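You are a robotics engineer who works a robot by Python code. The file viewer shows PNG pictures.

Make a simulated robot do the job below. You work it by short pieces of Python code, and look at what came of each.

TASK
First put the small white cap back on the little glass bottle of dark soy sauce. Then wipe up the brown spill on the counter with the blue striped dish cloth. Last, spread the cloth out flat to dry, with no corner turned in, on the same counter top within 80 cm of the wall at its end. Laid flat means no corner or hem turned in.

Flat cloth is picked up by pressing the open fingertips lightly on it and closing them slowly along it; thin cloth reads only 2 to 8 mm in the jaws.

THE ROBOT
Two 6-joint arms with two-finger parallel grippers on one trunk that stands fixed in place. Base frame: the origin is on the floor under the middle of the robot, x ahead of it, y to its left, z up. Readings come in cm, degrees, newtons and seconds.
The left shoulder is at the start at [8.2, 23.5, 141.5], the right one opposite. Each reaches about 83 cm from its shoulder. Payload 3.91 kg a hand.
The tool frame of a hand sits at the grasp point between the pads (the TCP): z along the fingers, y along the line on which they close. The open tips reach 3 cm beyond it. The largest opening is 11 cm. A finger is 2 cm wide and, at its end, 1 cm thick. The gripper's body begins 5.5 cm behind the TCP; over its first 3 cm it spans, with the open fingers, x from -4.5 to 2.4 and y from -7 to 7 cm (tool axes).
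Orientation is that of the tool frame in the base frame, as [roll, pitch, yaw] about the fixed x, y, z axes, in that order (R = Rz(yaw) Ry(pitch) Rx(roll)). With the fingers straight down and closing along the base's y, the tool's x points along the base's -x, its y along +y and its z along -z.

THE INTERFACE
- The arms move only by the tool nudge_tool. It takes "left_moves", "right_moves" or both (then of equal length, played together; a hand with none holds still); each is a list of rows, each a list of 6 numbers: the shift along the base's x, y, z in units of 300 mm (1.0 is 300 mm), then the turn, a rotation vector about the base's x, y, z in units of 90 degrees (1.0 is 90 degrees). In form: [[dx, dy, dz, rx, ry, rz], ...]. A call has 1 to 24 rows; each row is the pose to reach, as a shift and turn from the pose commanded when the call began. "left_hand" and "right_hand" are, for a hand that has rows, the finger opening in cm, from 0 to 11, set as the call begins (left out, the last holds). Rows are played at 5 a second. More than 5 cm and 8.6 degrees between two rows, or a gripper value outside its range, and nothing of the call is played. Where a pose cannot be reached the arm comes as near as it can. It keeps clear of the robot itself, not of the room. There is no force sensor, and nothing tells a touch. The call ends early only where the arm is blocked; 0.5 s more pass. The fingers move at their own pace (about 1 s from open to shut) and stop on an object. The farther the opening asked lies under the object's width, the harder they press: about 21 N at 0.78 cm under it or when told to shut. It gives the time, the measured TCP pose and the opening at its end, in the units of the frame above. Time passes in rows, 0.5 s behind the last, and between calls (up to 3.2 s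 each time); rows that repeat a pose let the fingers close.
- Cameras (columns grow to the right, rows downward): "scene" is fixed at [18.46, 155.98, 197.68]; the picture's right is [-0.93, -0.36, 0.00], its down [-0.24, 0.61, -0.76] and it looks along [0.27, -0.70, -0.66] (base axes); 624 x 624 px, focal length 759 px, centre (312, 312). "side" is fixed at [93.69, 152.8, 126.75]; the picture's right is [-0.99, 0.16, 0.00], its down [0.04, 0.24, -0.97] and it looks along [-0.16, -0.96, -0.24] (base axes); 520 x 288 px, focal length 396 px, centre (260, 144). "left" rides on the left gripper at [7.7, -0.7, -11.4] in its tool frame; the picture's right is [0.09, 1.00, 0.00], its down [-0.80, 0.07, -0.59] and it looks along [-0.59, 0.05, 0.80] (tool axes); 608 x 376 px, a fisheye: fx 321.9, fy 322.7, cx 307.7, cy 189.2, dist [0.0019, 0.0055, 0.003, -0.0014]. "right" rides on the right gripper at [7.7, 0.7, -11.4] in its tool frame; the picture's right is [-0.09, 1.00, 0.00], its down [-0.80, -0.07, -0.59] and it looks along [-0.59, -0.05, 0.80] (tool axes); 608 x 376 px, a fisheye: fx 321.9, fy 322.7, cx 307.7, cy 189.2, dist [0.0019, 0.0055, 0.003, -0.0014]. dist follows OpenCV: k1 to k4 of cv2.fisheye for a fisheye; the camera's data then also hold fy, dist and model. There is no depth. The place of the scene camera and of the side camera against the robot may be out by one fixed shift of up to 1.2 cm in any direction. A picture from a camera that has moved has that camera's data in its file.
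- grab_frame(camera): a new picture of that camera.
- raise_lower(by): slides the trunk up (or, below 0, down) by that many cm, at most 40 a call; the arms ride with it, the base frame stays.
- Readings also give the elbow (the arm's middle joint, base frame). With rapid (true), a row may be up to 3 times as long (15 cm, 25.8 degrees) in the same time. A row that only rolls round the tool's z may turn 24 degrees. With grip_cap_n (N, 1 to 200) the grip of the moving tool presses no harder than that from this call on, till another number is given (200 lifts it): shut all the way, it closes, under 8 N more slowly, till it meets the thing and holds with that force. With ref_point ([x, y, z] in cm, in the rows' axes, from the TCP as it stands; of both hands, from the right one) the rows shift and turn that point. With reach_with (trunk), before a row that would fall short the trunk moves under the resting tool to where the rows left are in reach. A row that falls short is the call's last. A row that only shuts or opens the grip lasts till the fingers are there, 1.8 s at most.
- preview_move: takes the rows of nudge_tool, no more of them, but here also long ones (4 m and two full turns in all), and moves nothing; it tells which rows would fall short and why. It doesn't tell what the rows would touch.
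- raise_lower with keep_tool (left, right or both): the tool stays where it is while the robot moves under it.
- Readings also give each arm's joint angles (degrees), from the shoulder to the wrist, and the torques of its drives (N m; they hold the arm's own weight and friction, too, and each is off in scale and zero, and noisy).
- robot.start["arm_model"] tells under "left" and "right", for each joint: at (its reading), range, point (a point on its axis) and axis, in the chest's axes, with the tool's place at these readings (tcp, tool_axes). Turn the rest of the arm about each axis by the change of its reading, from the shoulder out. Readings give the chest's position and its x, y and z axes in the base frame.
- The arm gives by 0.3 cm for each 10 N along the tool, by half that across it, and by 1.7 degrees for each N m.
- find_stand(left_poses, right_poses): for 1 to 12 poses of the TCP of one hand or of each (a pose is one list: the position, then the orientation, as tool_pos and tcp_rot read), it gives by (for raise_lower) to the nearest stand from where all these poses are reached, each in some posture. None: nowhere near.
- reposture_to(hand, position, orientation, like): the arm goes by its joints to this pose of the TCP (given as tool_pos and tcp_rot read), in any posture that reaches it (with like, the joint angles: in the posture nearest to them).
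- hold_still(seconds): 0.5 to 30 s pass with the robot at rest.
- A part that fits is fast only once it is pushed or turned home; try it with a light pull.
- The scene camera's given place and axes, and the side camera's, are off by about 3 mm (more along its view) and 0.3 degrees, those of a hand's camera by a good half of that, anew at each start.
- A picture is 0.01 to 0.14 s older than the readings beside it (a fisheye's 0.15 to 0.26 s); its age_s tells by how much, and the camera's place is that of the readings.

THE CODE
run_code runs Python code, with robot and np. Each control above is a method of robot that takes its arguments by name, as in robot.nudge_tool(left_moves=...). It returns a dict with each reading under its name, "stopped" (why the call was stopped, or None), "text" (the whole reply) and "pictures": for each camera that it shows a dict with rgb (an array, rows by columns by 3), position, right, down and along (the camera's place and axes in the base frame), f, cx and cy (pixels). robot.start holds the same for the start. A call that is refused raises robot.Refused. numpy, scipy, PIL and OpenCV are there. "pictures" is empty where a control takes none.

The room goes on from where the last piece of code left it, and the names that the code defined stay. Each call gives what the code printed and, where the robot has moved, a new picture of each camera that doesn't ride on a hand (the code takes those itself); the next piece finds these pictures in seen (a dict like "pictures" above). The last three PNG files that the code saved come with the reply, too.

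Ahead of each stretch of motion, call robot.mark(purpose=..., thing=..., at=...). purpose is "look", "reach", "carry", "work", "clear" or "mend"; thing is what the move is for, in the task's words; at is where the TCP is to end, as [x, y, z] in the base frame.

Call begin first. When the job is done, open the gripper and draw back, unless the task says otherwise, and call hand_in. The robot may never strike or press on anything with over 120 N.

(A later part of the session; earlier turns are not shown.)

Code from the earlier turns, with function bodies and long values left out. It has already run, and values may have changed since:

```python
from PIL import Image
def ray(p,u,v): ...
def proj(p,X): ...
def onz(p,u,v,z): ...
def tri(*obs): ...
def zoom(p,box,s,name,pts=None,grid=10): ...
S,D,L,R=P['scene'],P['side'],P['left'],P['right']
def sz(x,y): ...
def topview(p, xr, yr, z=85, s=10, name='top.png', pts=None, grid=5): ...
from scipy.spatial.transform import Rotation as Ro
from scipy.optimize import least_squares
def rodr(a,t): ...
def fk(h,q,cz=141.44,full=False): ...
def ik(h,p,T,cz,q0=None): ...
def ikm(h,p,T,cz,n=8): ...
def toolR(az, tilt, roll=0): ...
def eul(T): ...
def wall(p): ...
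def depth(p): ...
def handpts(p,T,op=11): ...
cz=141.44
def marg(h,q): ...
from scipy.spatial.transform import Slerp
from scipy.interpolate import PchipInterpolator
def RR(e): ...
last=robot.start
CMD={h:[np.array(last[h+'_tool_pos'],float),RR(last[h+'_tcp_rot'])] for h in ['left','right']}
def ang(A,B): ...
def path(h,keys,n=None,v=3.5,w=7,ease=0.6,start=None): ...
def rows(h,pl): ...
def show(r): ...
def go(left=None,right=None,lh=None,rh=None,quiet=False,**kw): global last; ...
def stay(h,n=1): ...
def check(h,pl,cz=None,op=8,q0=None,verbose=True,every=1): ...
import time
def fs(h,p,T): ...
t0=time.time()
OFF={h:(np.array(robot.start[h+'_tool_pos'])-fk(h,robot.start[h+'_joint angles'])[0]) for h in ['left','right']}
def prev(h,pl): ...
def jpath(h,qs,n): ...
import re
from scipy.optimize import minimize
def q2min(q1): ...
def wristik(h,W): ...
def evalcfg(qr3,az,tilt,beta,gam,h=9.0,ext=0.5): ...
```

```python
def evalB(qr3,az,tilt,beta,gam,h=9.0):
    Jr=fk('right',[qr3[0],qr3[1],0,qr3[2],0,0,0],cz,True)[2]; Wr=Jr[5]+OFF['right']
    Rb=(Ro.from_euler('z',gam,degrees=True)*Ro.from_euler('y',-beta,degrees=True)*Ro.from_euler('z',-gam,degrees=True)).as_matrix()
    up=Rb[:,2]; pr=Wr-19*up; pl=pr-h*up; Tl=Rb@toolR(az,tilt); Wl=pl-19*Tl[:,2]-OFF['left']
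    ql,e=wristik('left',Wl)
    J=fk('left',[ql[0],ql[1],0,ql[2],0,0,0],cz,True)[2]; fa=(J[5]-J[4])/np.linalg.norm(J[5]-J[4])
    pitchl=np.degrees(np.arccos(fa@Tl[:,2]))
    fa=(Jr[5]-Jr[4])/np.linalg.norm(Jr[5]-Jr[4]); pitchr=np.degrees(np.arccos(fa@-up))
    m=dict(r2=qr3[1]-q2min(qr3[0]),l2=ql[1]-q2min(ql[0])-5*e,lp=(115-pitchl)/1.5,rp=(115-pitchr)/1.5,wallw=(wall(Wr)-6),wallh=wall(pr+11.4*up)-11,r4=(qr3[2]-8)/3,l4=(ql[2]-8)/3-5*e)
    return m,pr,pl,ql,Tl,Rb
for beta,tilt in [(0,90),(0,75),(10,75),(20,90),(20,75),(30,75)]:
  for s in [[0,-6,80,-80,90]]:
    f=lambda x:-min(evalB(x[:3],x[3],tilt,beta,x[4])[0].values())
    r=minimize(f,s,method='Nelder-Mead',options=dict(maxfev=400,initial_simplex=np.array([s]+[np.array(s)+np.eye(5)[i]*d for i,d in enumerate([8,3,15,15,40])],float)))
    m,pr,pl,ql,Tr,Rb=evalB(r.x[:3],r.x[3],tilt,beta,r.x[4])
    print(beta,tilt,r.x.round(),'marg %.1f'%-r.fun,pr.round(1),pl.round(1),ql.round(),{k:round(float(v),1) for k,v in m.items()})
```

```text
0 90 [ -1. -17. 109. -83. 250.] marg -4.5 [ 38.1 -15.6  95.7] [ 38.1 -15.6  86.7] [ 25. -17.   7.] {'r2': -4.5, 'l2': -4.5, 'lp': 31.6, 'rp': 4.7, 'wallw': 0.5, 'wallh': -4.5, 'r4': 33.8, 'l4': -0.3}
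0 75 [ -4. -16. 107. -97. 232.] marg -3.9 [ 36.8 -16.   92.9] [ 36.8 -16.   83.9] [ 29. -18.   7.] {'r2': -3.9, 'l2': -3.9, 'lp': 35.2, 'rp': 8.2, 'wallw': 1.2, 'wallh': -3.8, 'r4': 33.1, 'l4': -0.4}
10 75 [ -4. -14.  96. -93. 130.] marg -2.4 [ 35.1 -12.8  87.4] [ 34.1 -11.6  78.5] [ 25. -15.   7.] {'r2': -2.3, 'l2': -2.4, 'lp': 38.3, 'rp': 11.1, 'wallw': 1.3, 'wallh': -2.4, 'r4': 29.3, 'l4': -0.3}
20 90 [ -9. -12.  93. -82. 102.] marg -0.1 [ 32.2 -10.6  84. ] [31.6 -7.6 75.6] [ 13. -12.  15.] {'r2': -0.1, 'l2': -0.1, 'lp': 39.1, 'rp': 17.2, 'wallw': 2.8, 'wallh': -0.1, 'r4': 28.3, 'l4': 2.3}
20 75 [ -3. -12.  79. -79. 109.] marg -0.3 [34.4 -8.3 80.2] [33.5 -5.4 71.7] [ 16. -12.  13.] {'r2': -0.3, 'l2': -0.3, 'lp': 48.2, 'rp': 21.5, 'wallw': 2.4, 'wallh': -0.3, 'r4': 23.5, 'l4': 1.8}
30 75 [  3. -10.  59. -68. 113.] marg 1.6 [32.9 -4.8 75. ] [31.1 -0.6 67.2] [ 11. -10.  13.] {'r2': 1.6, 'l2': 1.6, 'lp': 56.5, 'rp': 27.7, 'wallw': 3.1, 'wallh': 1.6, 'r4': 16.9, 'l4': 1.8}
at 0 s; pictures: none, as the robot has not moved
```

```python
def maxcz(p,T,q0=[60,30,0,30,30,-60,0],mq4=10):
    for c in np.arange(144,90,-2.):
        q,e=ik('left',np.array(p)-OFF['left'],T,c,q0)
        if e<.05 and q[3]>mq4: return c,q.round()
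    return None
for tilt in [25,30,35,40,45,50]:
    print('cap',tilt,maxcz([70.3,55.2,85.3+3*np.cos(np.radians(tilt))+0.5*np.sin(np.radians(tilt))],toolR(27,tilt)))
for p in [[61,52,88.2],[58,54,88.2],[55,55,88.2],[52,57,88.2]]:
    print('vert',p,maxcz(p,toolR(0,0)))
for p,t in [([66.9,25.4,88],0),([66.9,25.4,88],20),([66.9,25.4,88],35),([70,46,88],30),([70,14,88],30),([55,30,88],0),([45,50,88],0)]:
    print('cloth',p,t,maxcz(p,toolR(np.degrees(np.arctan2(p[1]-23.5,p[0]-8)),t)))
rs=np.random.RandomState(1)
for beta,tilt in [(0,90),(0,100),(0,110),(8,90),(15,90),(15,105)]:
  best=None
  for k in range(3):
    s=[[10,-9,50,80,-90],[25,-10,20,80,-90],[0,-8,60,70,-60]][k]
    f=lambda x:-min(evalcfg(x[:3],x[3],tilt,beta,x[4],ext=1.0)[0].values())
    r=minimize(f,s,method='Nelder-Mead',options=dict(maxfev=350,initial_simplex=np.array([s]+[np.array(s)+np.eye(5)[i]*d for i,d in enumerate([8,3,15,15,40])],float)))
    if best is None or r.fun<best.fun: best=r
  r=best; m,pr,pl,ql,Tr,Rb=evalcfg(r.x[:3],r.x[3],tilt,beta,r.x[4],ext=1.0)
  print(beta,tilt,r.x.round(),'marg %.1f'%-r.fun,pr.round(1),pl.round(1),ql.round(),{k:round(float(v),1) for k,v in m.items()})
```

```text
cap 25 (np.float64(126.0), array([ 53.,  35.,   0.,  21.,  24., -56.,   6.]))
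cap 30 (np.float64(130.0), array([ 53.,  33.,   0.,  12.,  24., -42.,   4.]))
cap 35 (np.float64(132.0), array([ 50.,  31.,   0.,  12.,  24., -34.,   4.]))
cap 40 (np.float64(132.0), array([ 44.,  31.,   0.,  24.,  20., -34.,  11.]))
cap 45 (np.float64(134.0), array([ 45.,  29.,   0.,  15.,  20., -21.,   9.]))
cap 50 (np.float64(134.0), array([ 42.,  29.,   0.,  19.,  14., -17.,  16.]))
vert [61, 52, 88.2] (np.float64(132.0), array([ 48.,  34.,   0.,  21.,  27., -77., -23.]))
vert [58, 54, 88.2] (np.float64(136.0), array([ 46.,  35.,   0.,  16.,  30., -71., -27.]))
vert [55, 55, 88.2] (np.float64(138.0), array([ 37.,  36.,   0.,  27.,  32., -73., -26.]))
vert [52, 57, 88.2] (np.float64(140.0), array([ 33.,  37.,   0.,  27.,  35., -71., -28.]))
cloth [66.9, 25.4, 88] 0 (np.float64(134.0), array([ 53.,  10.,   0.,  26.,  12., -78.,   3.]))
cloth [66.9, 25.4, 88] 20 (np.float64(144.0), array([ 43.,   7.,   0.,  22.,   8., -45.,   4.]))
cloth [66.9, 25.4, 88] 35 (np.float64(144.0), array([ 32.,   6.,   0.,  39.,   4., -36.,   6.]))
cloth [70, 46, 88] 30 (np.float64(136.0), array([ 44.,  24.,   0.,  26.,  18., -43.,   8.]))
cloth [70, 14, 88] 30 (np.float64(142.0), array([ 48.,  -2.,   0.,  17.,   3., -33.,   2.]))
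cloth [55, 30, 88] 0 (np.float64(144.0), array([ 27.,  11.,   0.,  53.,  12., -80.,   7.]))
cloth [45, 50, 88] 0 (np.float64(144.0), array([ 13.,  33.,   0.,  59.,  33., -76.,  22.]))
0 90 [ 32. -12.  12.  67. -28.] marg 2.2 [52.4 11.1 90.8] [52.8 12.  99.8] [ 26. -11.  84.] {'r2': 2.2, 'l2': 2.2, 'lp': 3.6, 'rp': 55.3, 'wallw': 2.2, 'wallh': 2.6, 'r4': 2.2, 'l4': 38.0}
0 100 [ 31. -13.  11.  59.  44.] marg 1.7 [53.1  9.6 93.1] [ 53.6  10.5 102.3] [ 30. -12.  84.] {'r2': 1.7, 'l2': 1.7, 'lp': 1.7, 'rp': 49.4, 'wallw': 3.1, 'wallh': 1.7, 'r4': 1.7, 'l4': 38.0}
0 110 [ 30. -13.   9.  46.  31.] marg 0.7 [54.4  6.8 95.4] [ 55.1   7.5 104.7] [ 34. -15.  81.] {'r2': 0.7, 'l2': 0.7, 'lp': 0.7, 'rp': 42.8, 'wallw': 4.6, 'wallh': 0.7, 'r4': 0.7, 'l4': 36.3}
8 90 [ 30. -12.  13.  72. -76.] marg 2.3 [49.8 10.5 87.5] [49.8 12.7 96.3] [18. -9. 89.] {'r2': 2.3, 'l2': 2.3, 'lp': 7.5, 'rp': 56.8, 'wallw': 2.3, 'wallh': 3.5, 'r4': 2.3, 'l4': 40.5}
15 90 [  25.  -10.   14.   71. -112.] marg 2.8 [46.2  7.2 82. ] [47.4 10.3 90.4] [17. -9. 78.] {'r2': 2.8, 'l2': 2.8, 'lp': 11.1, 'rp': 60.4, 'wallw': 2.8, 'wallh': 3.7, 'r4': 2.8, 'l4': 34.9}
15 105 [  26.  -10.   14.   81. -103.] marg 2.8 [43.7  8.7 87. ] [44.4 12.  95.7] [11. -9. 96.] {'r2': 2.8, 'l2': 2.8, 'lp': 4.0, 'rp': 43.1, 'wallw': 2.8, 'wallh': 6.1, 'r4': 2.8, 'l4': 43.9}
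at 0 s; pictures: none, as the robot has not moved
```

```python
def handpts(p,T,op=11):
    w=op/2+1.0
    loc=[[x,y,z] for x in(-4.5,2.4) for y in(-6.5,6.5) for z in(-5.5,-8.5)]+[[x,y,-11.5] for x in(-3,3) for y in(-6.5,6.5)]+[[x,y,3] for x in(-1,1) for y in(-w,w)]+[[9.5,y,-12] for y in(-2,2)]
    return p+np.array(loc)@T.T
q0=np.array(robot.start['right_joint angles'])
TRH=toolR(70,88,180); MEET=np.array([51.5,11.8,90.6])
qg,e=ik('right',MEET-OFF['right'],TRH,cz,[32,-12,0,15,100,-55,35]); print(qg,e,q2min(qg[0]))
mid=[49,-17.8,0,50,25,-88,30]
mid2=[38,-14.5,0,32,70,-65,30]
plR=jpath('right',[q0,mid,mid2,qg],20)
plR[-1]=(MEET,TRH)
check('right',plR)
print(prev('right',plR))
BAX=MEET+1.0*TRH[:,2]
pts=[[37.3,42.3,104],[37.3,42.3,96.7],[37.3,42.3,98.7],[42,35,98.7],[50,28,99],[54,20,99],[BAX[0],BAX[1],99]]
pl=[(np.array(p),toolR(0,0)) for p in pts]
check('left',pl)
print(prev('left',pl))
for dy in [1,2,3]: print(dy,prev('left',pl+[(pl[-1][0]+[0,-dy,0],pl[-1][1])])[:150])
for dz in [1,2,3,4]: print(dz,prev('left',pl+[(pl[-1][0]+[0,0,dz],pl[-1][1])])[:150])
```

```text
[ 29.6  -12.97   0.    18.23 106.67 -58.61  40.28] 4.834087829725376e-14 -13.87853353174621
0 [ 60.    6.7 113.9] [  58.  -19.    0.   56.    1. -108.   28.] e0.00 m4 wall hand -1.7 wrist 5.2 depth 1.0 zmin 110.3 elb [ 35.  -8. 124.] step 0.0 0.0
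1 [ 60.    8.3 111.6] [  56.  -19.    0.   54.    7. -102.   29.] e0.00 m4 wall hand -1.2 wrist 4.7 depth 1.6 zmin 107.5 elb [ 35.  -8. 123.] step 2.8 6.5
2 [ 59.8   9.7 109.5] [ 54. -19.   0.  52.  13. -97.  29.] e0.00 m4 wall hand -0.5 wrist 4.2 depth 2.0 zmin 105.0 elb [ 34.  -9. 122.] step 2.5 6.5
3 [ 59.4  11.  107.7] [ 52. -18.   0.  50.  18. -92.  30.] e0.00 m5 wall hand 0.3 wrist 3.8 depth 2.2 zmin 102.8 elb [ 34.  -9. 122.] step 2.3 6.5
4 [ 58.8  12.2 106.2] [ 51. -18.   0.  48.  24. -87.  30.] e0.00 m5 wall hand 1.0 wrist 3.5 depth 2.3 zmin 100.9 elb [ 34. -10. 121.] step 2.0 6.5
5 [ 58.2  13.1 104.8] [ 49. -17.   0.  46.  29. -84.  29.] e0.00 m6 wall hand 1.8 wrist 3.3 depth 2.2 zmin 99.3 elb [ 33. -10. 120.] step 1.8 6.4
6 [ 57.6  14.  103.6] [ 48. -17.   0.  43.  35. -80.  29.] e0.00 m6 wall hand 2.7 wrist 3.2 depth 2.3 zmin 97.9 elb [ 33. -10. 120.] step 1.6 6.4
7 [ 57.1  14.6 102.5] [ 47. -16.   0.  41.  41. -77.  29.] e0.00 m7 wall hand 3.6 wrist 3.1 depth 2.4 zmin 96.7 elb [ 33. -11. 119.] step 1.4 6.5
8 [ 56.6  15.1 101.4] [ 46. -16.   0.  38.  47. -73.  29.] e0.00 m7 wall hand 4.5 wrist 3.0 depth 2.5 zmin 95.7 elb [ 32. -11. 118.] step 1.2 6.6
9 [ 56.1  15.3 100.4] [ 44. -16.   0.  36.  52. -71.  28.] e0.00 m7 wall hand 5.5 wrist 3.1 depth 2.5 zmin 94.7 elb [ 32. -12. 118.] step 1.1 6.7
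10 [55.7 15.5 99.5] [ 43. -15.   0.  33.  58. -68.  28.] e0.00 m8 wall hand 5.6 wrist 3.2 depth 2.4 zmin 93.9 elb [ 32. -12. 118.] step 1.1 6.7
11 [55.3 15.5 98.5] [ 42. -15.   0.  30.  64. -66.  28.] e0.00 m8 wall hand 5.2 wrist 3.4 depth 2.1 zmin 93.2 elb [ 31. -12. 117.] step 1.1 6.8
12 [54.8 15.4 97.6] [ 41. -14.   0.  28.  70. -64.  27.] e0.00 m9 wall hand 4.9 wrist 3.8 depth 1.7 zmin 92.0 elb [ 31. -12. 117.] step 1.1 6.8
13 [54.2 15.2 96.7] [ 40. -14.   0.  25.  76. -63.  27.] e0.00 m9 wall hand 4.7 wrist 4.2 depth 1.2 zmin 90.8 elb [ 31. -13. 116.] step 1.1 7.0
14 [53.8 14.9 95.7] [ 39. -14.   0.  22.  82. -62.  27.] e0.00 m9 wall hand 4.5 wrist 4.7 depth 0.6 zmin 89.6 elb [ 30. -13. 116.] step 1.1 7.5
15 [53.3 14.5 94.8] [ 39. -14.   0.  19.  89. -61.  27.] e0.00 m9 wall hand 4.4 wrist 5.3 depth -0.0 zmin 88.7 elb [ 30. -13. 116.] step 1.1 8.0
16 [52.9 13.9 93.8] [ 38. -13.   0.  15.  95. -60.  28.] e0.00 m10 wall hand 4.4 wrist 6.0 depth -0.8 zmin 87.8 elb [ 30. -13. 115.] step 1.2 8.4
17 [52.5 13.3 92.7] [ 40. -13.   0.   7. 104. -60.  26.] e0.01 m5 wall hand 4.6 wrist 6.7 depth -1.7 zmin 87.2 elb [ 31. -13. 116.] step 1.3 8.7
18 [52.  12.6 91.7] [ 38. -13.   0.   7. 108. -60.  30.] e0.12 m5 wall hand 5.0 wrist 7.6 depth -2.8 zmin 86.7 elb [ 30. -14. 115.] step 1.4 8.8
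19 [51.5 11.8 90.6] [ 35. -13.   0.   7. 113. -60.  33.] e0.21 m5 wall hand 5.6 wrist 8.5 depth -3.9 zmin 86.3 elb [ 29. -14. 114.] step 1.4 8.8
every row is in reach
0 [ 37.3  42.3 104. ] [  -1.   46.    0.  112.   48. -104.   16.] e0.00 m11 wall hand 40.2 wrist 48.0 depth 10.5 zmin 101.0 elb [ 10.  49. 117.] step 0.0 0.0
1 [37.3 42.3 96.7] [ -3.  37.   0. 103.  38. -97.   7.] e0.00 m18 wall hand 40.2 wrist 48.0 depth 10.5 zmin 93.7 elb [  8.  45. 114.] step 7.3 0.0
2 [37.3 42.3 98.7] [  -2.   39.    0.  105.   40. -100.    9.] e0.00 m15 wall hand 40.2 wrist 48.0 depth 10.5 zmin 95.7 elb [  9.  46. 114.] step 2.0 0.0
3 [42.  35.  98.7] [   6.   25.    0.  104.   26. -109.    8.] e0.00 m6 wall hand 31.7 wrist 39.5 depth 8.7 zmin 95.7 elb [ 14.  38. 110.] step 8.7 0.0
4 [50 28 99] [  19.   12.    0.   91.   13. -110.    5.] e0.00 m5 wall hand 21.1 wrist 28.9 depth 9.4 zmin 96.0 elb [ 22.  30. 110.] step 10.6 0.0
5 [54 20 99] [  27.    1.    0.   82.    3. -108.    7.] e0.00 m7 wall hand 12.7 wrist 20.4 depth 6.6 zmin 96.0 elb [ 26.  23. 111.] step 8.9 0.0
6 [51.8 12.7 99. ] [  25.  -10.    0.   84.   -8. -108.    7.] e0.00 m7 wall hand 9.0 wrist 16.8 depth -0.1 zmin 96.0 elb [ 24.  17. 111.] step 7.6 0.0
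every row is in reach
1 every row is in reach
2 every row is in reach
3 left hand would fall short: row 8 (row 8: the arm would meet the robot's body; short by 1.3 cm and 0.0 degrees; no clear posture reaches the last pose
1 every row is in reach
2 every row is in reach
3 every row is in reach
4 every row is in reach
at 0 s; pictures: scene, side
```

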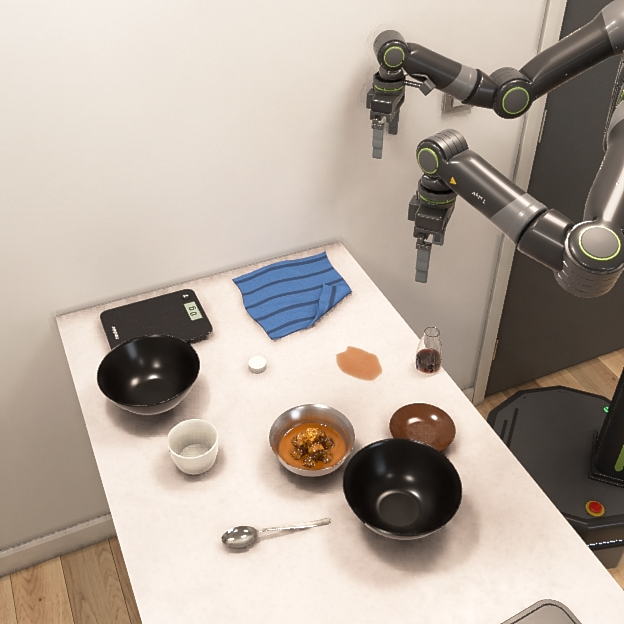

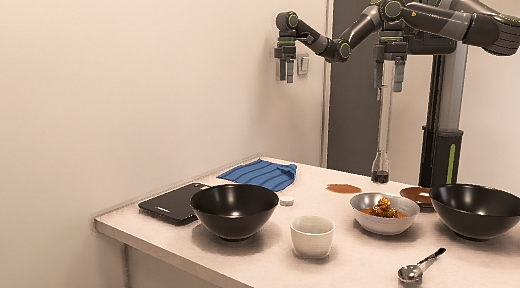

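```python
q4s=[10,20,30,45,60,75,90,105,120,135]
print('   ',q4s)
for q1 in [-20,-10,0,10,20,25,30,35,40,45,50,55,60,70,80,90]:
    print(q1,[round(float(wall(fk('right',[q1,q2min(q1)+0.5,0,q4,0,0,0],cz,True)[2][5]+OFF['right'])),1) for q4 in q4s])
```

```text
[10, 20, 30, 45, 60, 75, 90, 105, 120, 135]
-20 [42.4, 38.4, 34.3, 28.2, 22.5, 17.5, 13.7, 11.2, 10.3, 11.0]
-10 [34.8, 31.0, 27.1, 21.4, 16.3, 12.1, 9.2, 7.6, 7.5, 9.0]
0 [27.5, 23.9, 20.3, 15.2, 10.8, 7.5, 5.4, 4.6, 5.3, 7.4]
10 [20.6, 17.3, 14.0, 9.7, 6.2, 3.7, 2.5, 2.5, 3.9, 6.5]
20 [13.4, 10.5, 7.8, 4.3, 1.7, 0.3, -0.1, 0.8, 2.9, 5.9]
25 [11.9, 9.2, 6.7, 3.6, 1.4, 0.2, 0.1, 1.2, 3.3, 6.3]
30 [10.7, 8.3, 6.0, 3.2, 1.3, 0.4, 0.6, 1.8, 3.9, 6.9]
35 [9.9, 7.6, 5.6, 3.2, 1.6, 1.0, 1.3, 2.6, 4.8, 7.7]
40 [9.3, 7.4, 5.6, 3.5, 2.3, 1.9, 2.4, 3.7, 5.9, 8.6]
45 [8.6, 6.9, 5.5, 3.8, 2.9, 2.7, 3.4, 4.9, 7.0, 9.6]
50 [8.2, 6.8, 5.6, 4.4, 3.8, 3.9, 4.7, 6.2, 8.3, 10.8]
55 [8.2, 7.1, 6.2, 5.3, 5.0, 5.3, 6.3, 7.8, 9.8, 12.0]
60 [8.5, 7.6, 7.0, 6.5, 6.5, 7.1, 8.1, 9.6, 11.4, 13.4]
70 [8.9, 8.6, 8.6, 8.9, 9.6, 10.6, 11.9, 13.3, 14.8, 16.3]
80 [9.4, 9.8, 10.4, 11.5, 12.8, 14.2, 15.7, 17.1, 18.3, 19.3]
90 [11.1, 12.1, 13.2, 15.1, 16.9, 18.7, 20.2, 21.4, 22.3, 22.6]
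at 0 s; pictures: none, as the robot has not moved
```

```python
out=[]
for q1 in [50,55,60,65,70]:
  for q4 in [14,20,30]:
    for az in [60,70,80,90,100]:
      for tilt in [90,80,70]:
        m,pr,pl,ql,Tr,Rb=evalcfg([q1,q2min(q1)+1.0,q4],az,tilt,0,0,h=9.0,ext=0.7)
        out.append((min(m['lp'],m['l4']/2,m['wallw']*2.5,m['wallh'],m['l2']),q1,q4,az,tilt,pr.round(1),ql.round(),{k:round(float(v),1) for k,v in m.items() if k in('lp','l2','wallw','wallh')}))
out.sort(key=lambda r:-r[0])
for o in out[:25]: print(o[1:])
```

```text
(50, 14, 70, 70, array([61.6, 19.5, 98.6]), array([43.,  5., 71.]), {'l2': 22.8, 'lp': 1.5, 'wallw': 1.1, 'wallh': 0.8})
(65, 14, 60, 70, array([ 69.3,  23.8, 111.4]), array([64., 14., 51.]), {'l2': 35.8, 'lp': 0.6, 'wallw': 1.7, 'wallh': 0.0})
(70, 30, 60, 90, array([ 71.5,  27. , 130.4]), array([93., 22., 21.]), {'l2': 43.5, 'lp': -0.0, 'wallw': 2.1, 'wallh': 0.8})
(50, 20, 70, 70, array([ 63.1,  19.8, 101.2]), array([47.,  7., 69.]), {'l2': 25.0, 'lp': 0.5, 'wallw': 0.3, 'wallh': -0.0})
(60, 14, 60, 80, array([ 68.3,  23. , 110.3]), array([62., 13., 54.]), {'l2': 34.4, 'lp': -0.1, 'wallw': 1.6, 'wallh': 0.1})
(60, 14, 60, 70, array([ 67.9,  22.2, 107.1]), array([59., 12., 55.]), {'l2': 32.3, 'lp': 1.7, 'wallw': 1.6, 'wallh': -0.2})
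(65, 20, 60, 70, array([ 70. ,  24.2, 114.4]), array([68., 15., 47.]), {'l2': 37.3, 'lp': -0.0, 'wallw': 1.5, 'wallh': -0.3})
(55, 14, 60, 80, array([ 66.8,  20.9, 106. ]), array([56., 10., 59.]), {'l2': 30.1, 'lp': 1.0, 'wallw': 1.2, 'wallh': -0.3})
(55, 14, 70, 70, array([ 63.6,  21.5, 102.8]), array([48.,  9., 69.]), {'l2': 27.8, 'lp': -0.3, 'wallw': 1.2, 'wallh': 0.8})
(50, 14, 60, 80, array([ 64.9,  18.9, 101.8]), array([51.,  6., 63.]), {'l2': 25.4, 'lp': 2.2, 'wallw': 1.1, 'wallh': -0.4})
(70, 14, 60, 70, array([ 70.2,  25.4, 115.9]), array([70., 17., 46.]), {'l2': 39.1, 'lp': -0.5, 'wallw': 2.2, 'wallh': 0.5})
(60, 20, 60, 80, array([ 69.3,  23.3, 113.1]), array([66., 14., 51.]), {'l2': 36.0, 'lp': -0.5, 'wallw': 1.1, 'wallh': -0.4})
(55, 14, 60, 70, array([ 66.4,  20.2, 102.8]), array([54.,  8., 58.]), {'l2': 27.9, 'lp': 3.3, 'wallw': 1.2, 'wallh': -0.5})
(50, 14, 60, 70, array([64.4, 18.2, 98.6]), array([48.,  5., 61.]), {'l2': 23.3, 'lp': 4.9, 'wallw': 1.1, 'wallh': -0.6})
(60, 20, 60, 70, array([ 68.9,  22.6, 109.9]), array([63., 13., 52.]), {'l2': 34.0, 'lp': 1.1, 'wallw': 1.1, 'wallh': -0.6})
(50, 14, 60, 90, array([ 65. ,  19.2, 105.1]), array([53.,  7., 65.]), {'l2': 27.0, 'lp': -0.7, 'wallw': 1.1, 'wallh': -0.2})
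(65, 14, 60, 80, array([ 69.7,  24.6, 114.6]), array([68., 16., 49.]), {'l2': 37.8, 'lp': -0.8, 'wallw': 1.7, 'wallh': 0.2})
(55, 20, 60, 80, array([ 68.1,  21.3, 108.7]), array([61., 11., 55.]), {'l2': 32.1, 'lp': 0.6, 'wallw': 0.5, 'wallh': -1.0})
(65, 20, 60, 80, array([ 70.4,  24.9, 117.6]), array([72., 17., 45.]), {'l2': 39.0, 'lp': -1.0, 'wallw': 1.5, 'wallh': -0.1})
(50, 20, 60, 90, array([ 66.5,  19.5, 107.7]), array([57.,  9., 61.]), {'l2': 29.2, 'lp': -1.0, 'wallw': 0.3, 'wallh': -1.0})
(70, 20, 60, 70, array([ 70.7,  25.8, 118.9]), array([74., 18., 43.]), {'l2': 40.1, 'lp': -1.0, 'wallw': 2.1, 'wallh': 0.4})
(55, 20, 60, 70, array([ 67.6,  20.5, 105.5]), array([58.,  9., 55.]), {'l2': 29.9, 'lp': 2.6, 'wallw': 0.5, 'wallh': -1.2})
(50, 20, 60, 80, array([ 66.3,  19.2, 104.4]), array([55.,  8., 59.]), {'l2': 27.5, 'lp': 1.7, 'wallw': 0.3, 'wallh': -1.2})
(70, 14, 60, 80, array([ 70.6,  26.2, 119.1]), array([74., 19., 43.]), {'l2': 40.6, 'lp': -1.2, 'wallw': 2.2, 'wallh': 0.7})
(60, 30, 60, 70, array([ 70. ,  22.8, 114.9]), array([69., 14., 48.]), {'l2': 36.1, 'lp': -0.5, 'wallw': 0.5, 'wallh': -1.2})
at 0 s; pictures: none, as the robot has not moved
```

```python
def handpts(p,T,op=11):
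    w=op/2+1.0
    loc=[[x,y,z] for x in(-2.4,2.4) for y in(-7,7) for z in(-5.5,-8.5)]+[[-4.5,y,z] for y in(-3,3) for z in(-5.5,-11)]+[[x,y,-11.5] for x in(-2.6,2.6) for y in(-6.5,6.5)]+[[x,y,3] for x in(-1,1) for y in(-w,w)]+[[9.5,y,-12] for y in(-2,2)]
    return p+np.array(loc)@T.T
def check(h,pl,cz=None,op=8,q0=None,verbose=True,every=1):
    cz=last['chest position'][2] if cz is None else cz
    q=np.array(last[h+'_joint angles'] if q0 is None else q0); pp,TT=CMD[h]
    for i,(p,T) in enumerate(pl):
        q,e=ik(h,p-OFF[h],T,cz,q); _,_,J=fk(h,q,cz,True); H=handpts(p,T,op); J=J+OFF[h]
        st=(np.linalg.norm(p-pp),ang(T,TT)); pp,TT=p,T
        if verbose and (i%every==0 or i==len(pl)-1): print(i,p.round(1),q.round(),'e%.2f'%e,'m%.0f q2m %.1f'%(marg(h,q),q[1]-q2min(q[0])),'wall hand %.1f wrist %.1f'%(wall(H).min(),wall(J[5])),'depth %.1f zmin %.1f'%(depth(H).max(),H[:,2].min()),'elb',J[3].round(),'step %.1f %.1f'%st)
    return q
def wristpose(h,q3,T):
    W=fk(h,[q3[0],q3[1],0,q3[2],0,0,0],last['chest position'][2],True)[2][5]+OFF[h]
    return W+19*T[:,2],T
Q3=np.array([[59.2,-19.9,59.8],[64,-20.6,45],[62,-20.4,26],[50,-18.3,16],[29.6,-12.97,18.2]])
TT=[toolR(0,0),toolR(105,22,105),toolR(100,50,120),toolR(88,78,152),TRH]
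s=[0,.2,.43,.7,1]
n=24
t=np.arange(1,n+1)/n; tt=np.linspace(0,1,2001); vel=np.minimum(1,np.minimum(tt,1-tt)/0.12+0.05); u=np.cumsum(vel); u=(u-u[0])/(u[-1]-u[0]); u=np.clip(np.interp(t,tt,u),0,1)
Qs=PchipInterpolator(s,Q3)(u); Ts=Slerp(s,Ro.from_matrix(np.array(TT)))(u).as_matrix()
plR=[wristpose('right',Qs[i],Ts[i]) for i in range(n)]
print(wall(handpts(*CMD['right'])).min())
check('right',plR)
print(prev('right',plR))
```

```text
-0.7930853243041023
0 [ 59.7   5.7 116.5] [  60.  -20.    0.   58.   -3. -115.   28.] e0.26 m0 q2m 1.0 wall hand -0.5 wrist 6.0 depth -0.7 zmin 113.4 elb [ 36.  -7. 125.] step 0.5 1.0
1 [ 59.7   7.2 116.5] [  61.  -20.    0.   57.    0. -114.   30.] e0.00 m1 q2m 1.0 wall hand 0.2 wrist 6.2 depth 0.2 zmin 113.1 elb [ 36.  -7. 125.] step 1.5 2.9
2 [ 59.6   9.5 116.4] [  62.  -20.    0.   54.    6. -111.   32.] e0.00 m3 q2m 0.9 wall hand 1.2 wrist 6.6 depth 1.6 zmin 112.7 elb [ 36.  -7. 126.] step 2.3 4.7
3 [ 59.5  11.9 116.2] [  63.  -20.    0.   51.   11. -107.   34.] e0.00 m3 q2m 0.8 wall hand 2.2 wrist 6.9 depth 2.9 zmin 112.0 elb [ 37.  -6. 126.] step 2.4 5.1
4 [ 59.4  14.  115.5] [  64.  -21.    0.   47.   16. -102.   35.] e0.00 m2 q2m 0.8 wall hand 3.0 wrist 7.0 depth 4.0 zmin 111.0 elb [ 37.  -6. 127.] step 2.2 5.1
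5 [ 59.3  15.9 114.4] [ 64. -21.   0.  43.  21. -97.  36.] e0.00 m2 q2m 0.8 wall hand 3.9 wrist 7.0 depth 5.0 zmin 109.6 elb [ 37.  -6. 127.] step 2.2 5.6
6 [ 59.1  17.7 113. ] [ 64. -21.   0.  39.  26. -91.  39.] e0.00 m2 q2m 0.8 wall hand 4.9 wrist 7.0 depth 5.9 zmin 107.9 elb [ 37.  -6. 127.] step 2.3 6.9
7 [ 58.9  19.4 111.6] [ 63. -21.   0.  35.  32. -84.  40.] e0.00 m2 q2m 0.8 wall hand 6.0 wrist 7.0 depth 7.0 zmin 106.2 elb [ 37.  -6. 126.] step 2.2 6.9
8 [ 58.7  20.8 110.2] [ 63. -21.   0.  31.  37. -78.  40.] e0.00 m2 q2m 0.8 wall hand 7.1 wrist 7.0 depth 8.0 zmin 104.7 elb [ 36.  -6. 126.] step 2.0 6.9
9 [ 58.5  21.9 109.2] [ 62. -20.   0.  27.  43. -73.  40.] e0.00 m3 q2m 0.8 wall hand 7.8 wrist 7.1 depth 8.8 zmin 103.6 elb [ 36.  -7. 126.] step 1.5 6.9
10 [ 58.3  22.8 108.6] [ 62. -20.   0.  25.  49. -69.  41.] e0.00 m3 q2m 0.8 wall hand 8.6 wrist 7.1 depth 9.4 zmin 103.1 elb [ 36.  -7. 125.] step 1.1 7.5
11 [ 57.9  23.3 107.6] [ 60. -20.   0.  22.  55. -66.  41.] e0.00 m3 q2m 0.9 wall hand 9.1 wrist 7.1 depth 9.6 zmin 102.2 elb [ 36.  -7. 125.] step 1.2 8.2
12 [ 57.5  23.3 106.2] [ 58. -20.   0.  20.  62. -63.  41.] e0.00 m3 q2m 0.8 wall hand 9.0 wrist 7.0 depth 9.4 zmin 101.0 elb [ 36.  -7. 124.] step 1.4 8.2
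13 [ 57.1  23.1 104.7] [ 56. -19.   0.  18.  68. -61.  41.] e0.00 m4 q2m 0.7 wall hand 8.7 wrist 7.0 depth 9.0 zmin 99.9 elb [ 35.  -8. 123.] step 1.6 8.2
14 [ 56.7  22.6 103.3] [ 53. -19.   0.  17.  75. -59.  40.] e0.00 m4 q2m 0.7 wall hand 8.0 wrist 7.1 depth 8.3 zmin 98.9 elb [ 34.  -8. 122.] step 1.5 8.2
15 [ 56.5  21.9 102.3] [ 51. -18.   0.  16.  82. -58.  39.] e0.00 m5 q2m 0.7 wall hand 7.4 wrist 7.2 depth 7.7 zmin 98.1 elb [ 34.  -9. 120.] step 1.3 8.2
16 [ 56.3  21.  101. ] [ 48. -18.   0.  16.  86. -57.  40.] e0.00 m5 q2m 0.7 wall hand 6.8 wrist 7.2 depth 6.8 zmin 96.7 elb [ 33. -10. 119.] step 1.6 6.4
17 [55.9 19.8 99.4] [ 45. -17.   0.  16.  90. -57.  40.] e0.00 m6 q2m 0.8 wall hand 6.4 wrist 7.2 depth 5.5 zmin 95.0 elb [ 32. -10. 118.] step 2.0 5.7
18 [55.3 18.4 97.6] [ 42. -17.   0.  16.  94. -57.  40.] e0.00 m6 q2m 0.9 wall hand 6.0 wrist 7.3 depth 4.0 zmin 93.1 elb [ 31. -11. 117.] step 2.3 5.7
19 [54.5 16.8 95.8] [ 39. -16.   0.  17.  97. -57.  39.] e0.00 m7 q2m 1.1 wall hand 5.7 wrist 7.5 depth 2.2 zmin 91.3 elb [ 30. -12. 116.] step 2.6 5.7
20 [53.6 15.1 93.9] [ 36. -15.   0.  17. 101. -57.  40.] e0.00 m8 q2m 1.0 wall hand 5.6 wrist 7.8 depth 0.1 zmin 89.4 elb [ 29. -13. 114.] step 2.8 5.7
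21 [52.5 13.4 92.1] [ 32. -14.   0.  18. 104. -58.  40.] e0.00 m9 q2m 0.9 wall hand 5.6 wrist 8.1 depth -1.9 zmin 87.7 elb [ 28. -13. 113.] step 2.7 5.1
22 [51.8 12.3 91. ] [ 30. -13.   0.  18. 106. -58.  40.] e0.00 m10 q2m 0.9 wall hand 5.6 wrist 8.3 depth -3.3 zmin 86.7 elb [ 27. -14. 112.] step 1.7 3.2
23 [51.5 11.8 90.6] [ 30. -13.   0.  18. 107. -59.  40.] e0.00 m10 q2m 0.9 wall hand 5.6 wrist 8.4 depth -3.9 zmin 86.3 elb [ 26. -14. 112.] step 0.7 1.3
every row is in reach
at 0 s; pictures: scene, side
```

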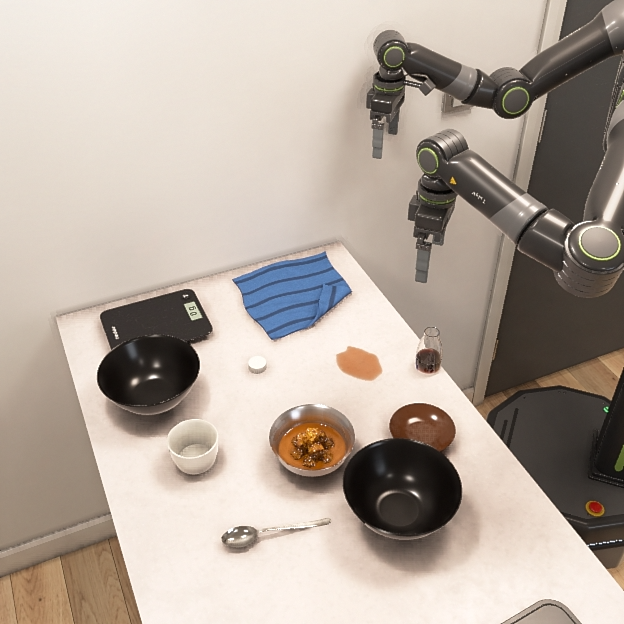

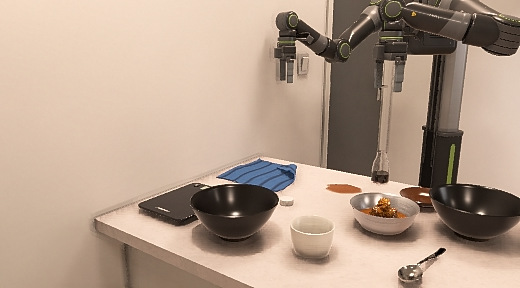

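```python
plL=path('left',[([37.3,42.3,103],toolR(0,0))],n=24)
robot.mark(purpose='reach',thing='little glass bottle of soy sauce',at=[37.3,42.3,96.7])
r=go(left=plL,right=plR,lh=6.5,rh=8.5)
def cam(c,name=None):
    p=robot.grab_frame(camera=c)['pictures'][c]
    if name: Image.fromarray(p['rgb']).save(name)
    return p
L1=cam('left'); R1=cam('right')
zoom(L1,(0,0,608,376),2,'a.png',grid=50); zoom(R1,(0,0,608,376),2,'b.png',grid=50)
zoom(L1,(240,30,380,170),8,'c.png',pts=proj(L1,[[37.3,42.3,95],[37.3,42.3,85]]))
```

```text
t 5.9 stopped: None
left [37.25, 42.11, 103.21] [-180.0, 0.1, 179.9] op 6.52 err [-0.05 -0.19  0.21] 0.1 q [-2.0, 45.0, 0.0, 112.7, 46.7, -103.7, 15.8] tq [3.25, 8.08, 1.54, 4.53, 0.28, -0.05, 0.17]
right [51.57, 11.64, 90.41] [175.9, -87.7, 74.3] op 8.5 err [ 0.07 -0.16 -0.2 ] 0.4 q [35.3, -12.6, 0.0, 6.7, 112.6, -60.6, 33.1] tq [13.05, -3.92, -0.2, 3.89, 0.52, -0.71, -0.01]
chest [0.41, 0.32, 141.52]
at 6 s; pictures: scene, side, a.png, b.png, c.png
```

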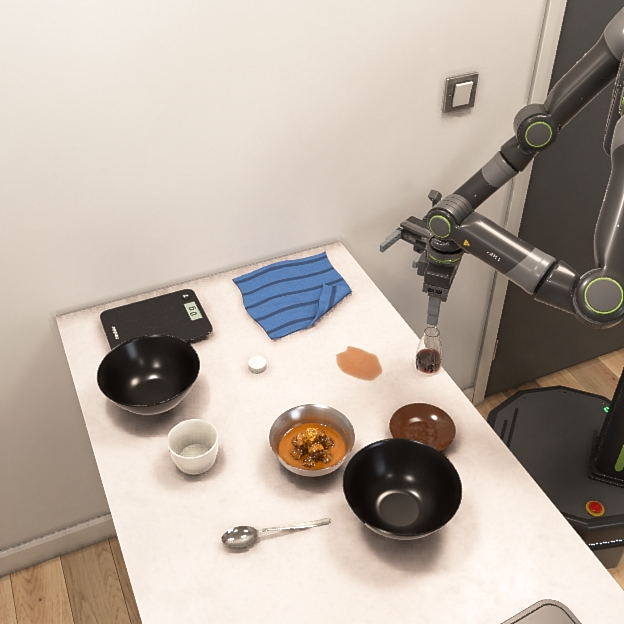

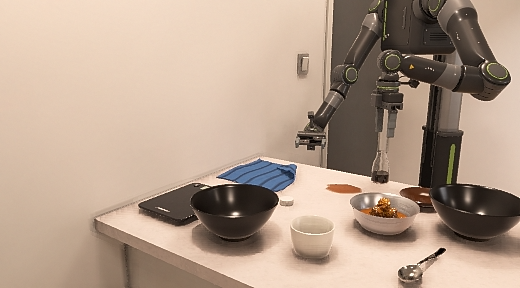

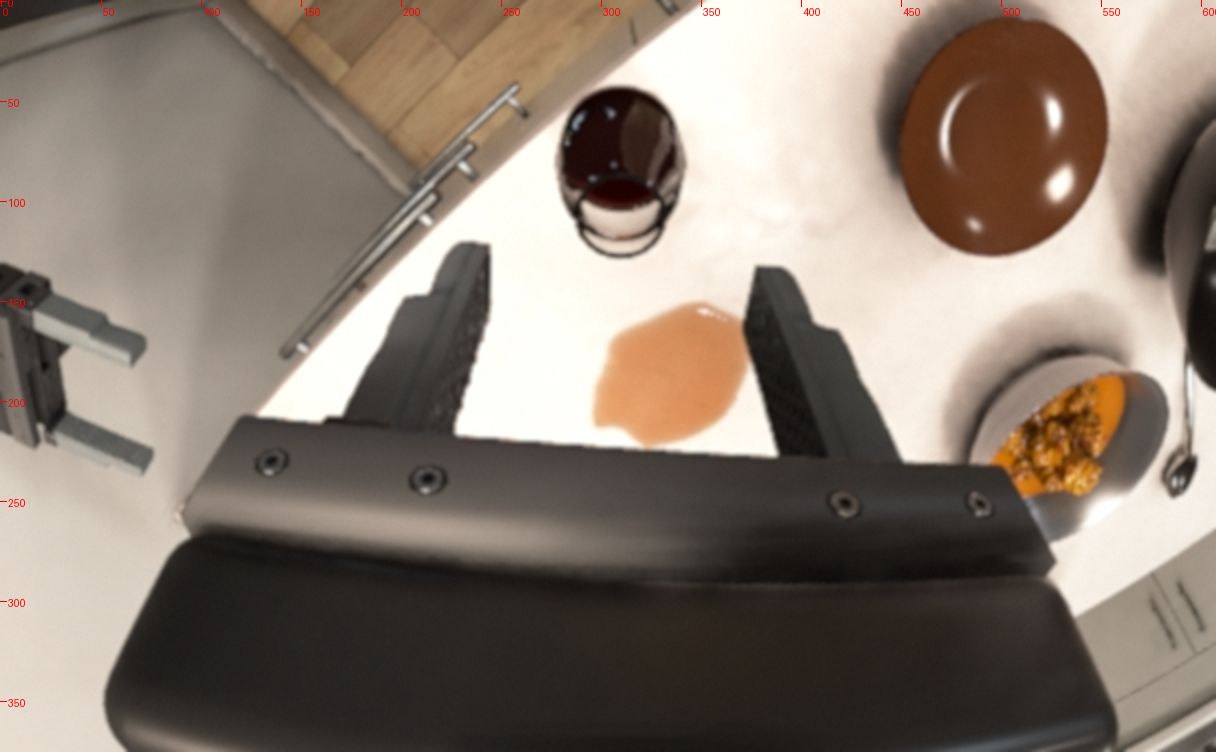

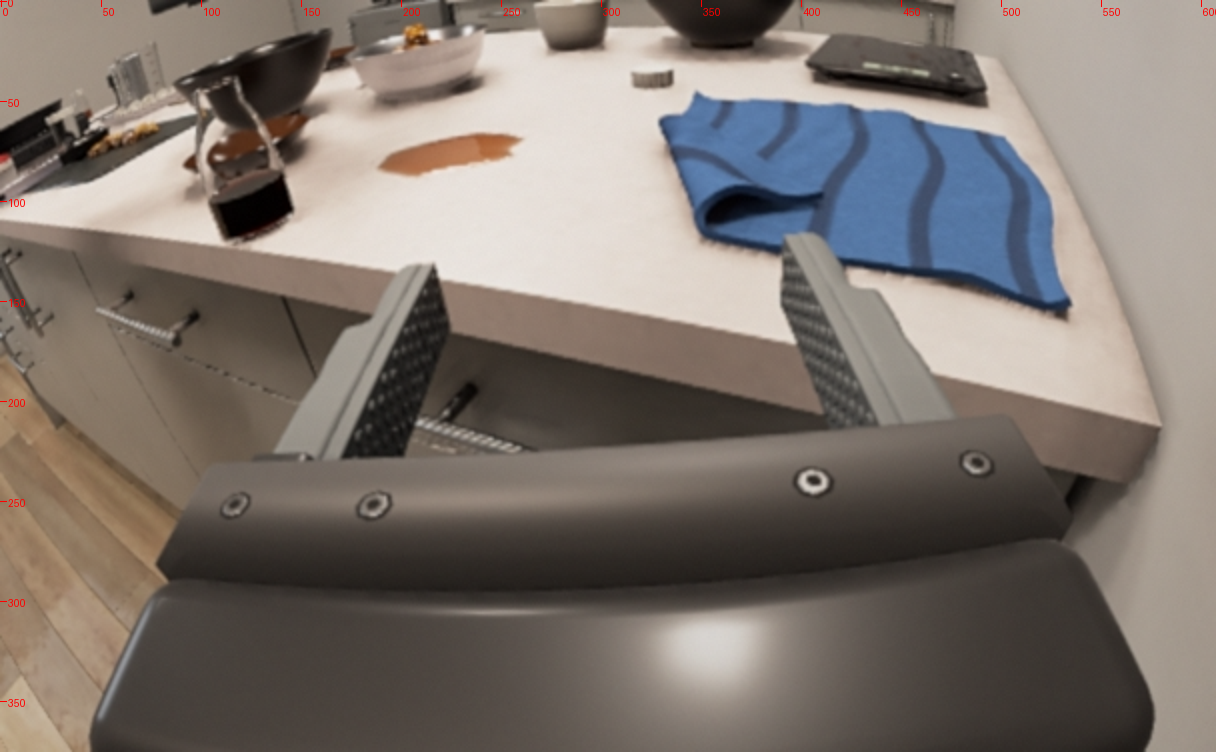

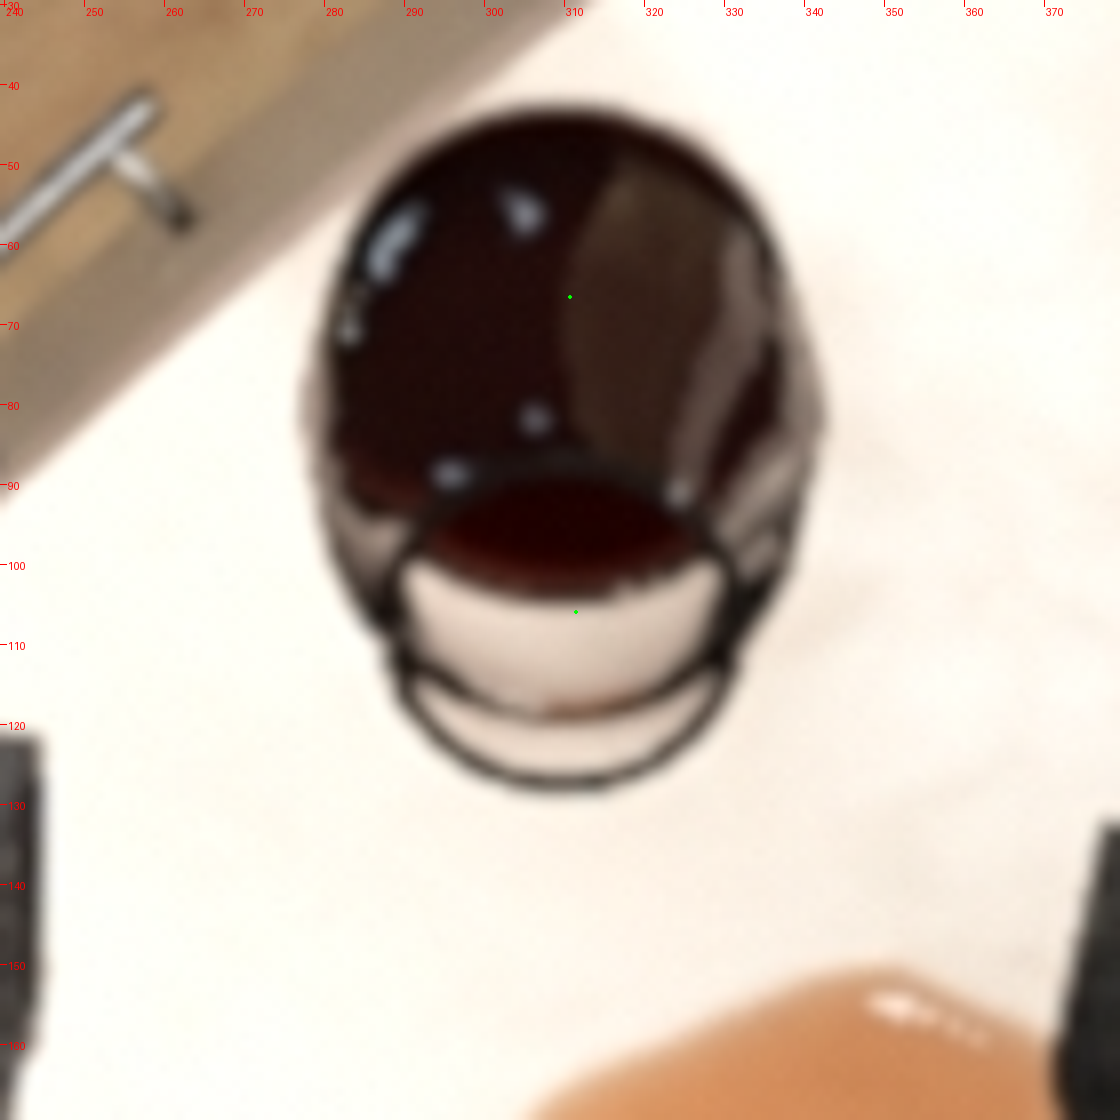

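```python
def toolpts(h,loc,r=None):
    r=r or last
    return np.array(r[h+'_tool_pos'])+np.array(loc,float)@RR(r[h+'_tcp_rot']).T
def tips(h,r=None):
    r=r or last; w=r[h+'_opening']/2
    return toolpts(h,[[x,y,3] for x in(1,-1) for y in(-w,w)],r)
def circ(c,r,n=24,T=np.eye(3)):
    a=np.arange(n)*2*np.pi/n; return np.array(c)+np.c_[r*np.cos(a),r*np.sin(a),0*a]@T.T
print(proj(L1,tips('left')),proj(R1,tips('right')))
zoom(L1,(220,100,400,180),7,'a.png',pts=proj(L1,tips('left')))
zoom(R1,(190,100,420,180),6,'b.png',pts=proj(R1,tips('right')))
zoom(R1,(80,25,170,130),10,'c.png',pts=proj(R1,np.r_[circ([37.35,42.2,95],1.55),circ([37.35,42.2,85],2.7)]))
print(tri((L1,309.7,107.2),(L,279,40.5)),tri((L1,309.7,107.2),(R1,108,42)))
```

```text
[[244.85 120.81]
 [374.61 131.67]
 [245.22 155.31]
 [367.34 164.93]] [[222.51 135.09]
 [391.9  121.9 ]
 [230.7  168.13]
 [390.13 156.52]]
(array([37.79, 42.24, 94.  ]), [0.01, 0.01]) (array([37.47, 42.22, 95.05]), [0.09, 0.09])
at 6 s; pictures: a.png, b.png, c.png
```

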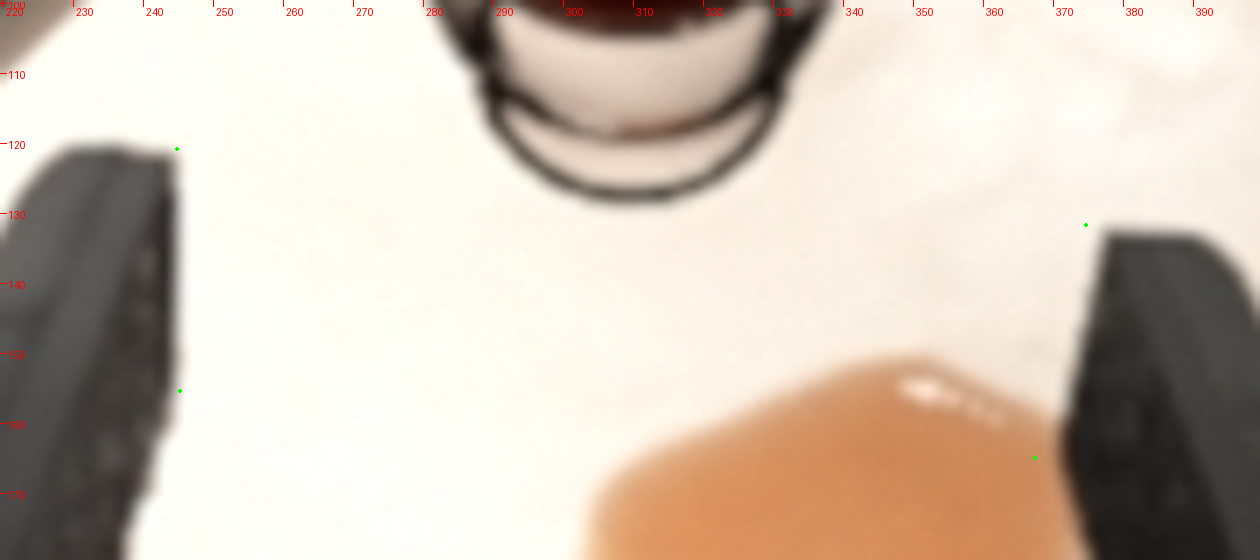

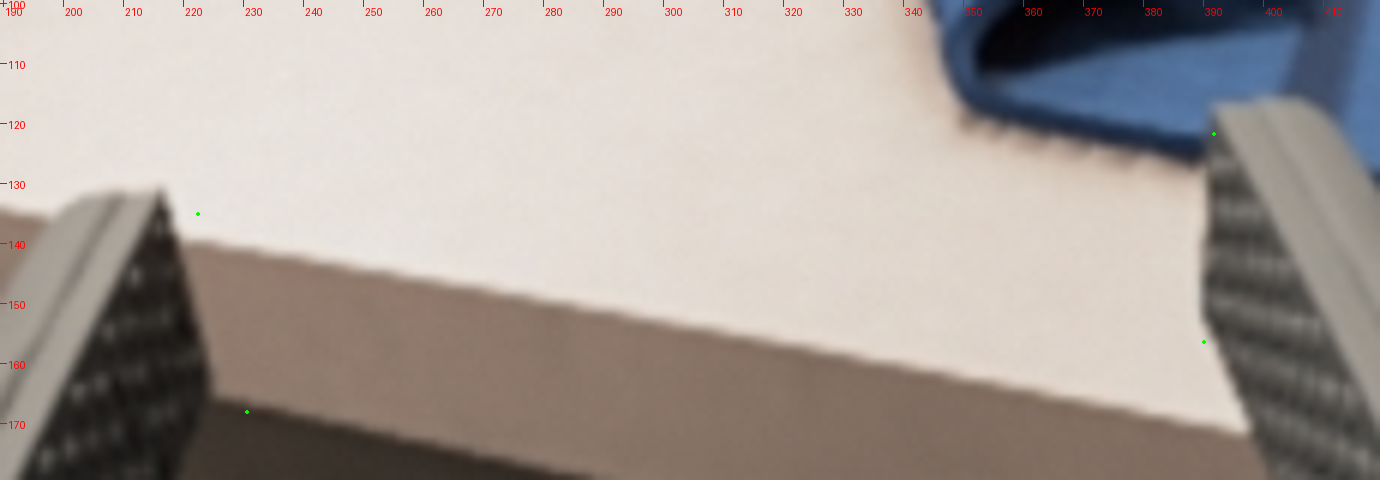

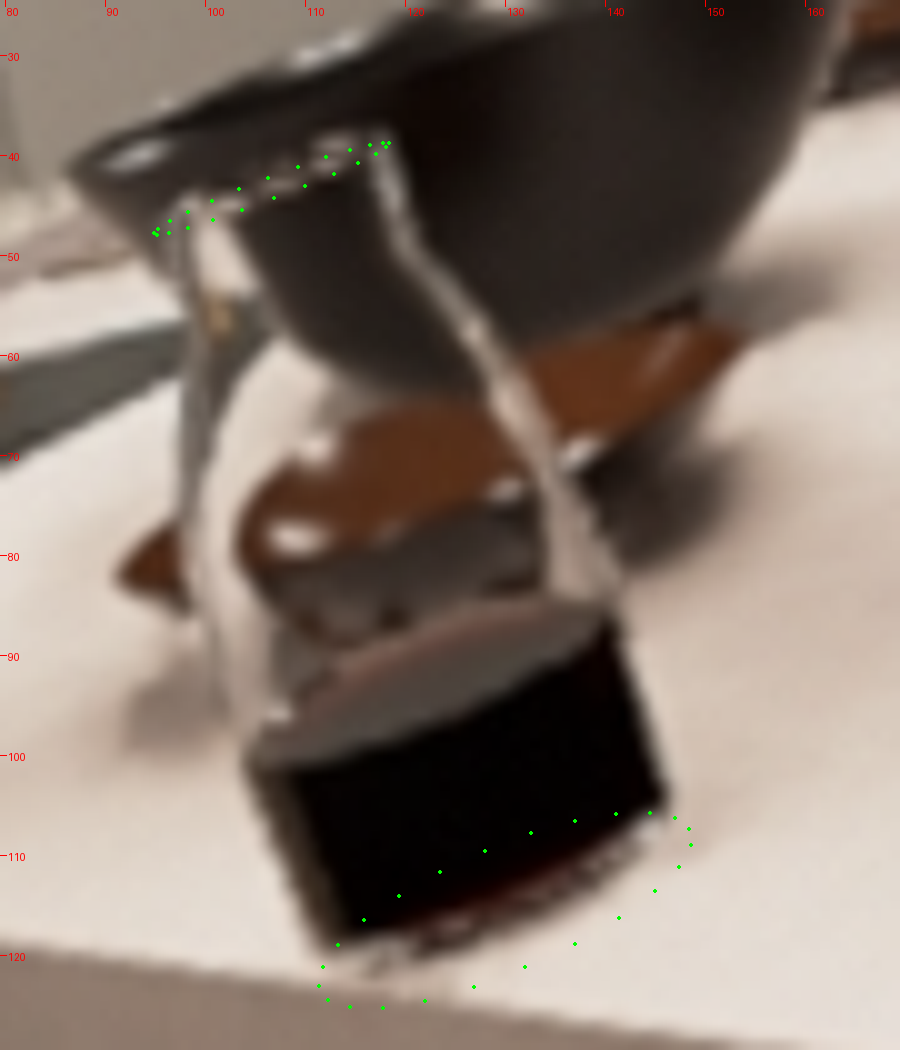

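```python
print(onz(L1,308.5,106.7,94.8))
def anchor(h): CMD[h][0]=np.array(last[h+'_tool_pos'],float)
anchor('left'); anchor('right')
V=toolR(0,0)
robot.mark(purpose='reach',thing='little glass bottle of soy sauce',at=[37.5,42.15,96.5])
r=go(left=path('left',[([37.5,42.15,96.5],V)],n=6),lh=4.6)
L2=cam('left'); R2=cam('right')
zoom(L2,(200,30,420,230),5,'a.png',pts=proj(L2,circ([37.5,42.15,94.8],1.45)))
zoom(R2,(70,0,180,130),8,'b.png',pts=proj(R2,tips('left')))
```

```text
[37.45 42.12 94.8 ]
t 7.4 stopped: None
left [37.38, 42.21, 96.41] [-179.9, 0.0, 179.9] op 4.66 err [-0.12  0.06 -0.09] 0.1 q [-3.2, 36.9, 0.0, 103.3, 37.3, -97.3, 7.2] tq [3.24, 7.08, 1.42, 5.26, 0.19, 0.04, 0.21]
right [51.57, 11.65, 90.42] [175.9, -87.7, 74.3] op 8.5 err [0.   0.01 0.01] 0.4 q [35.4, -12.6, 0.0, 6.7, 112.6, -60.6, 33.0] tq [13.5, -3.77, -0.08, 3.77, 0.61, -0.74, 0.01]
chest [0.42, 0.29, 141.52]
at 7 s; pictures: scene, side, a.png, b.png
```

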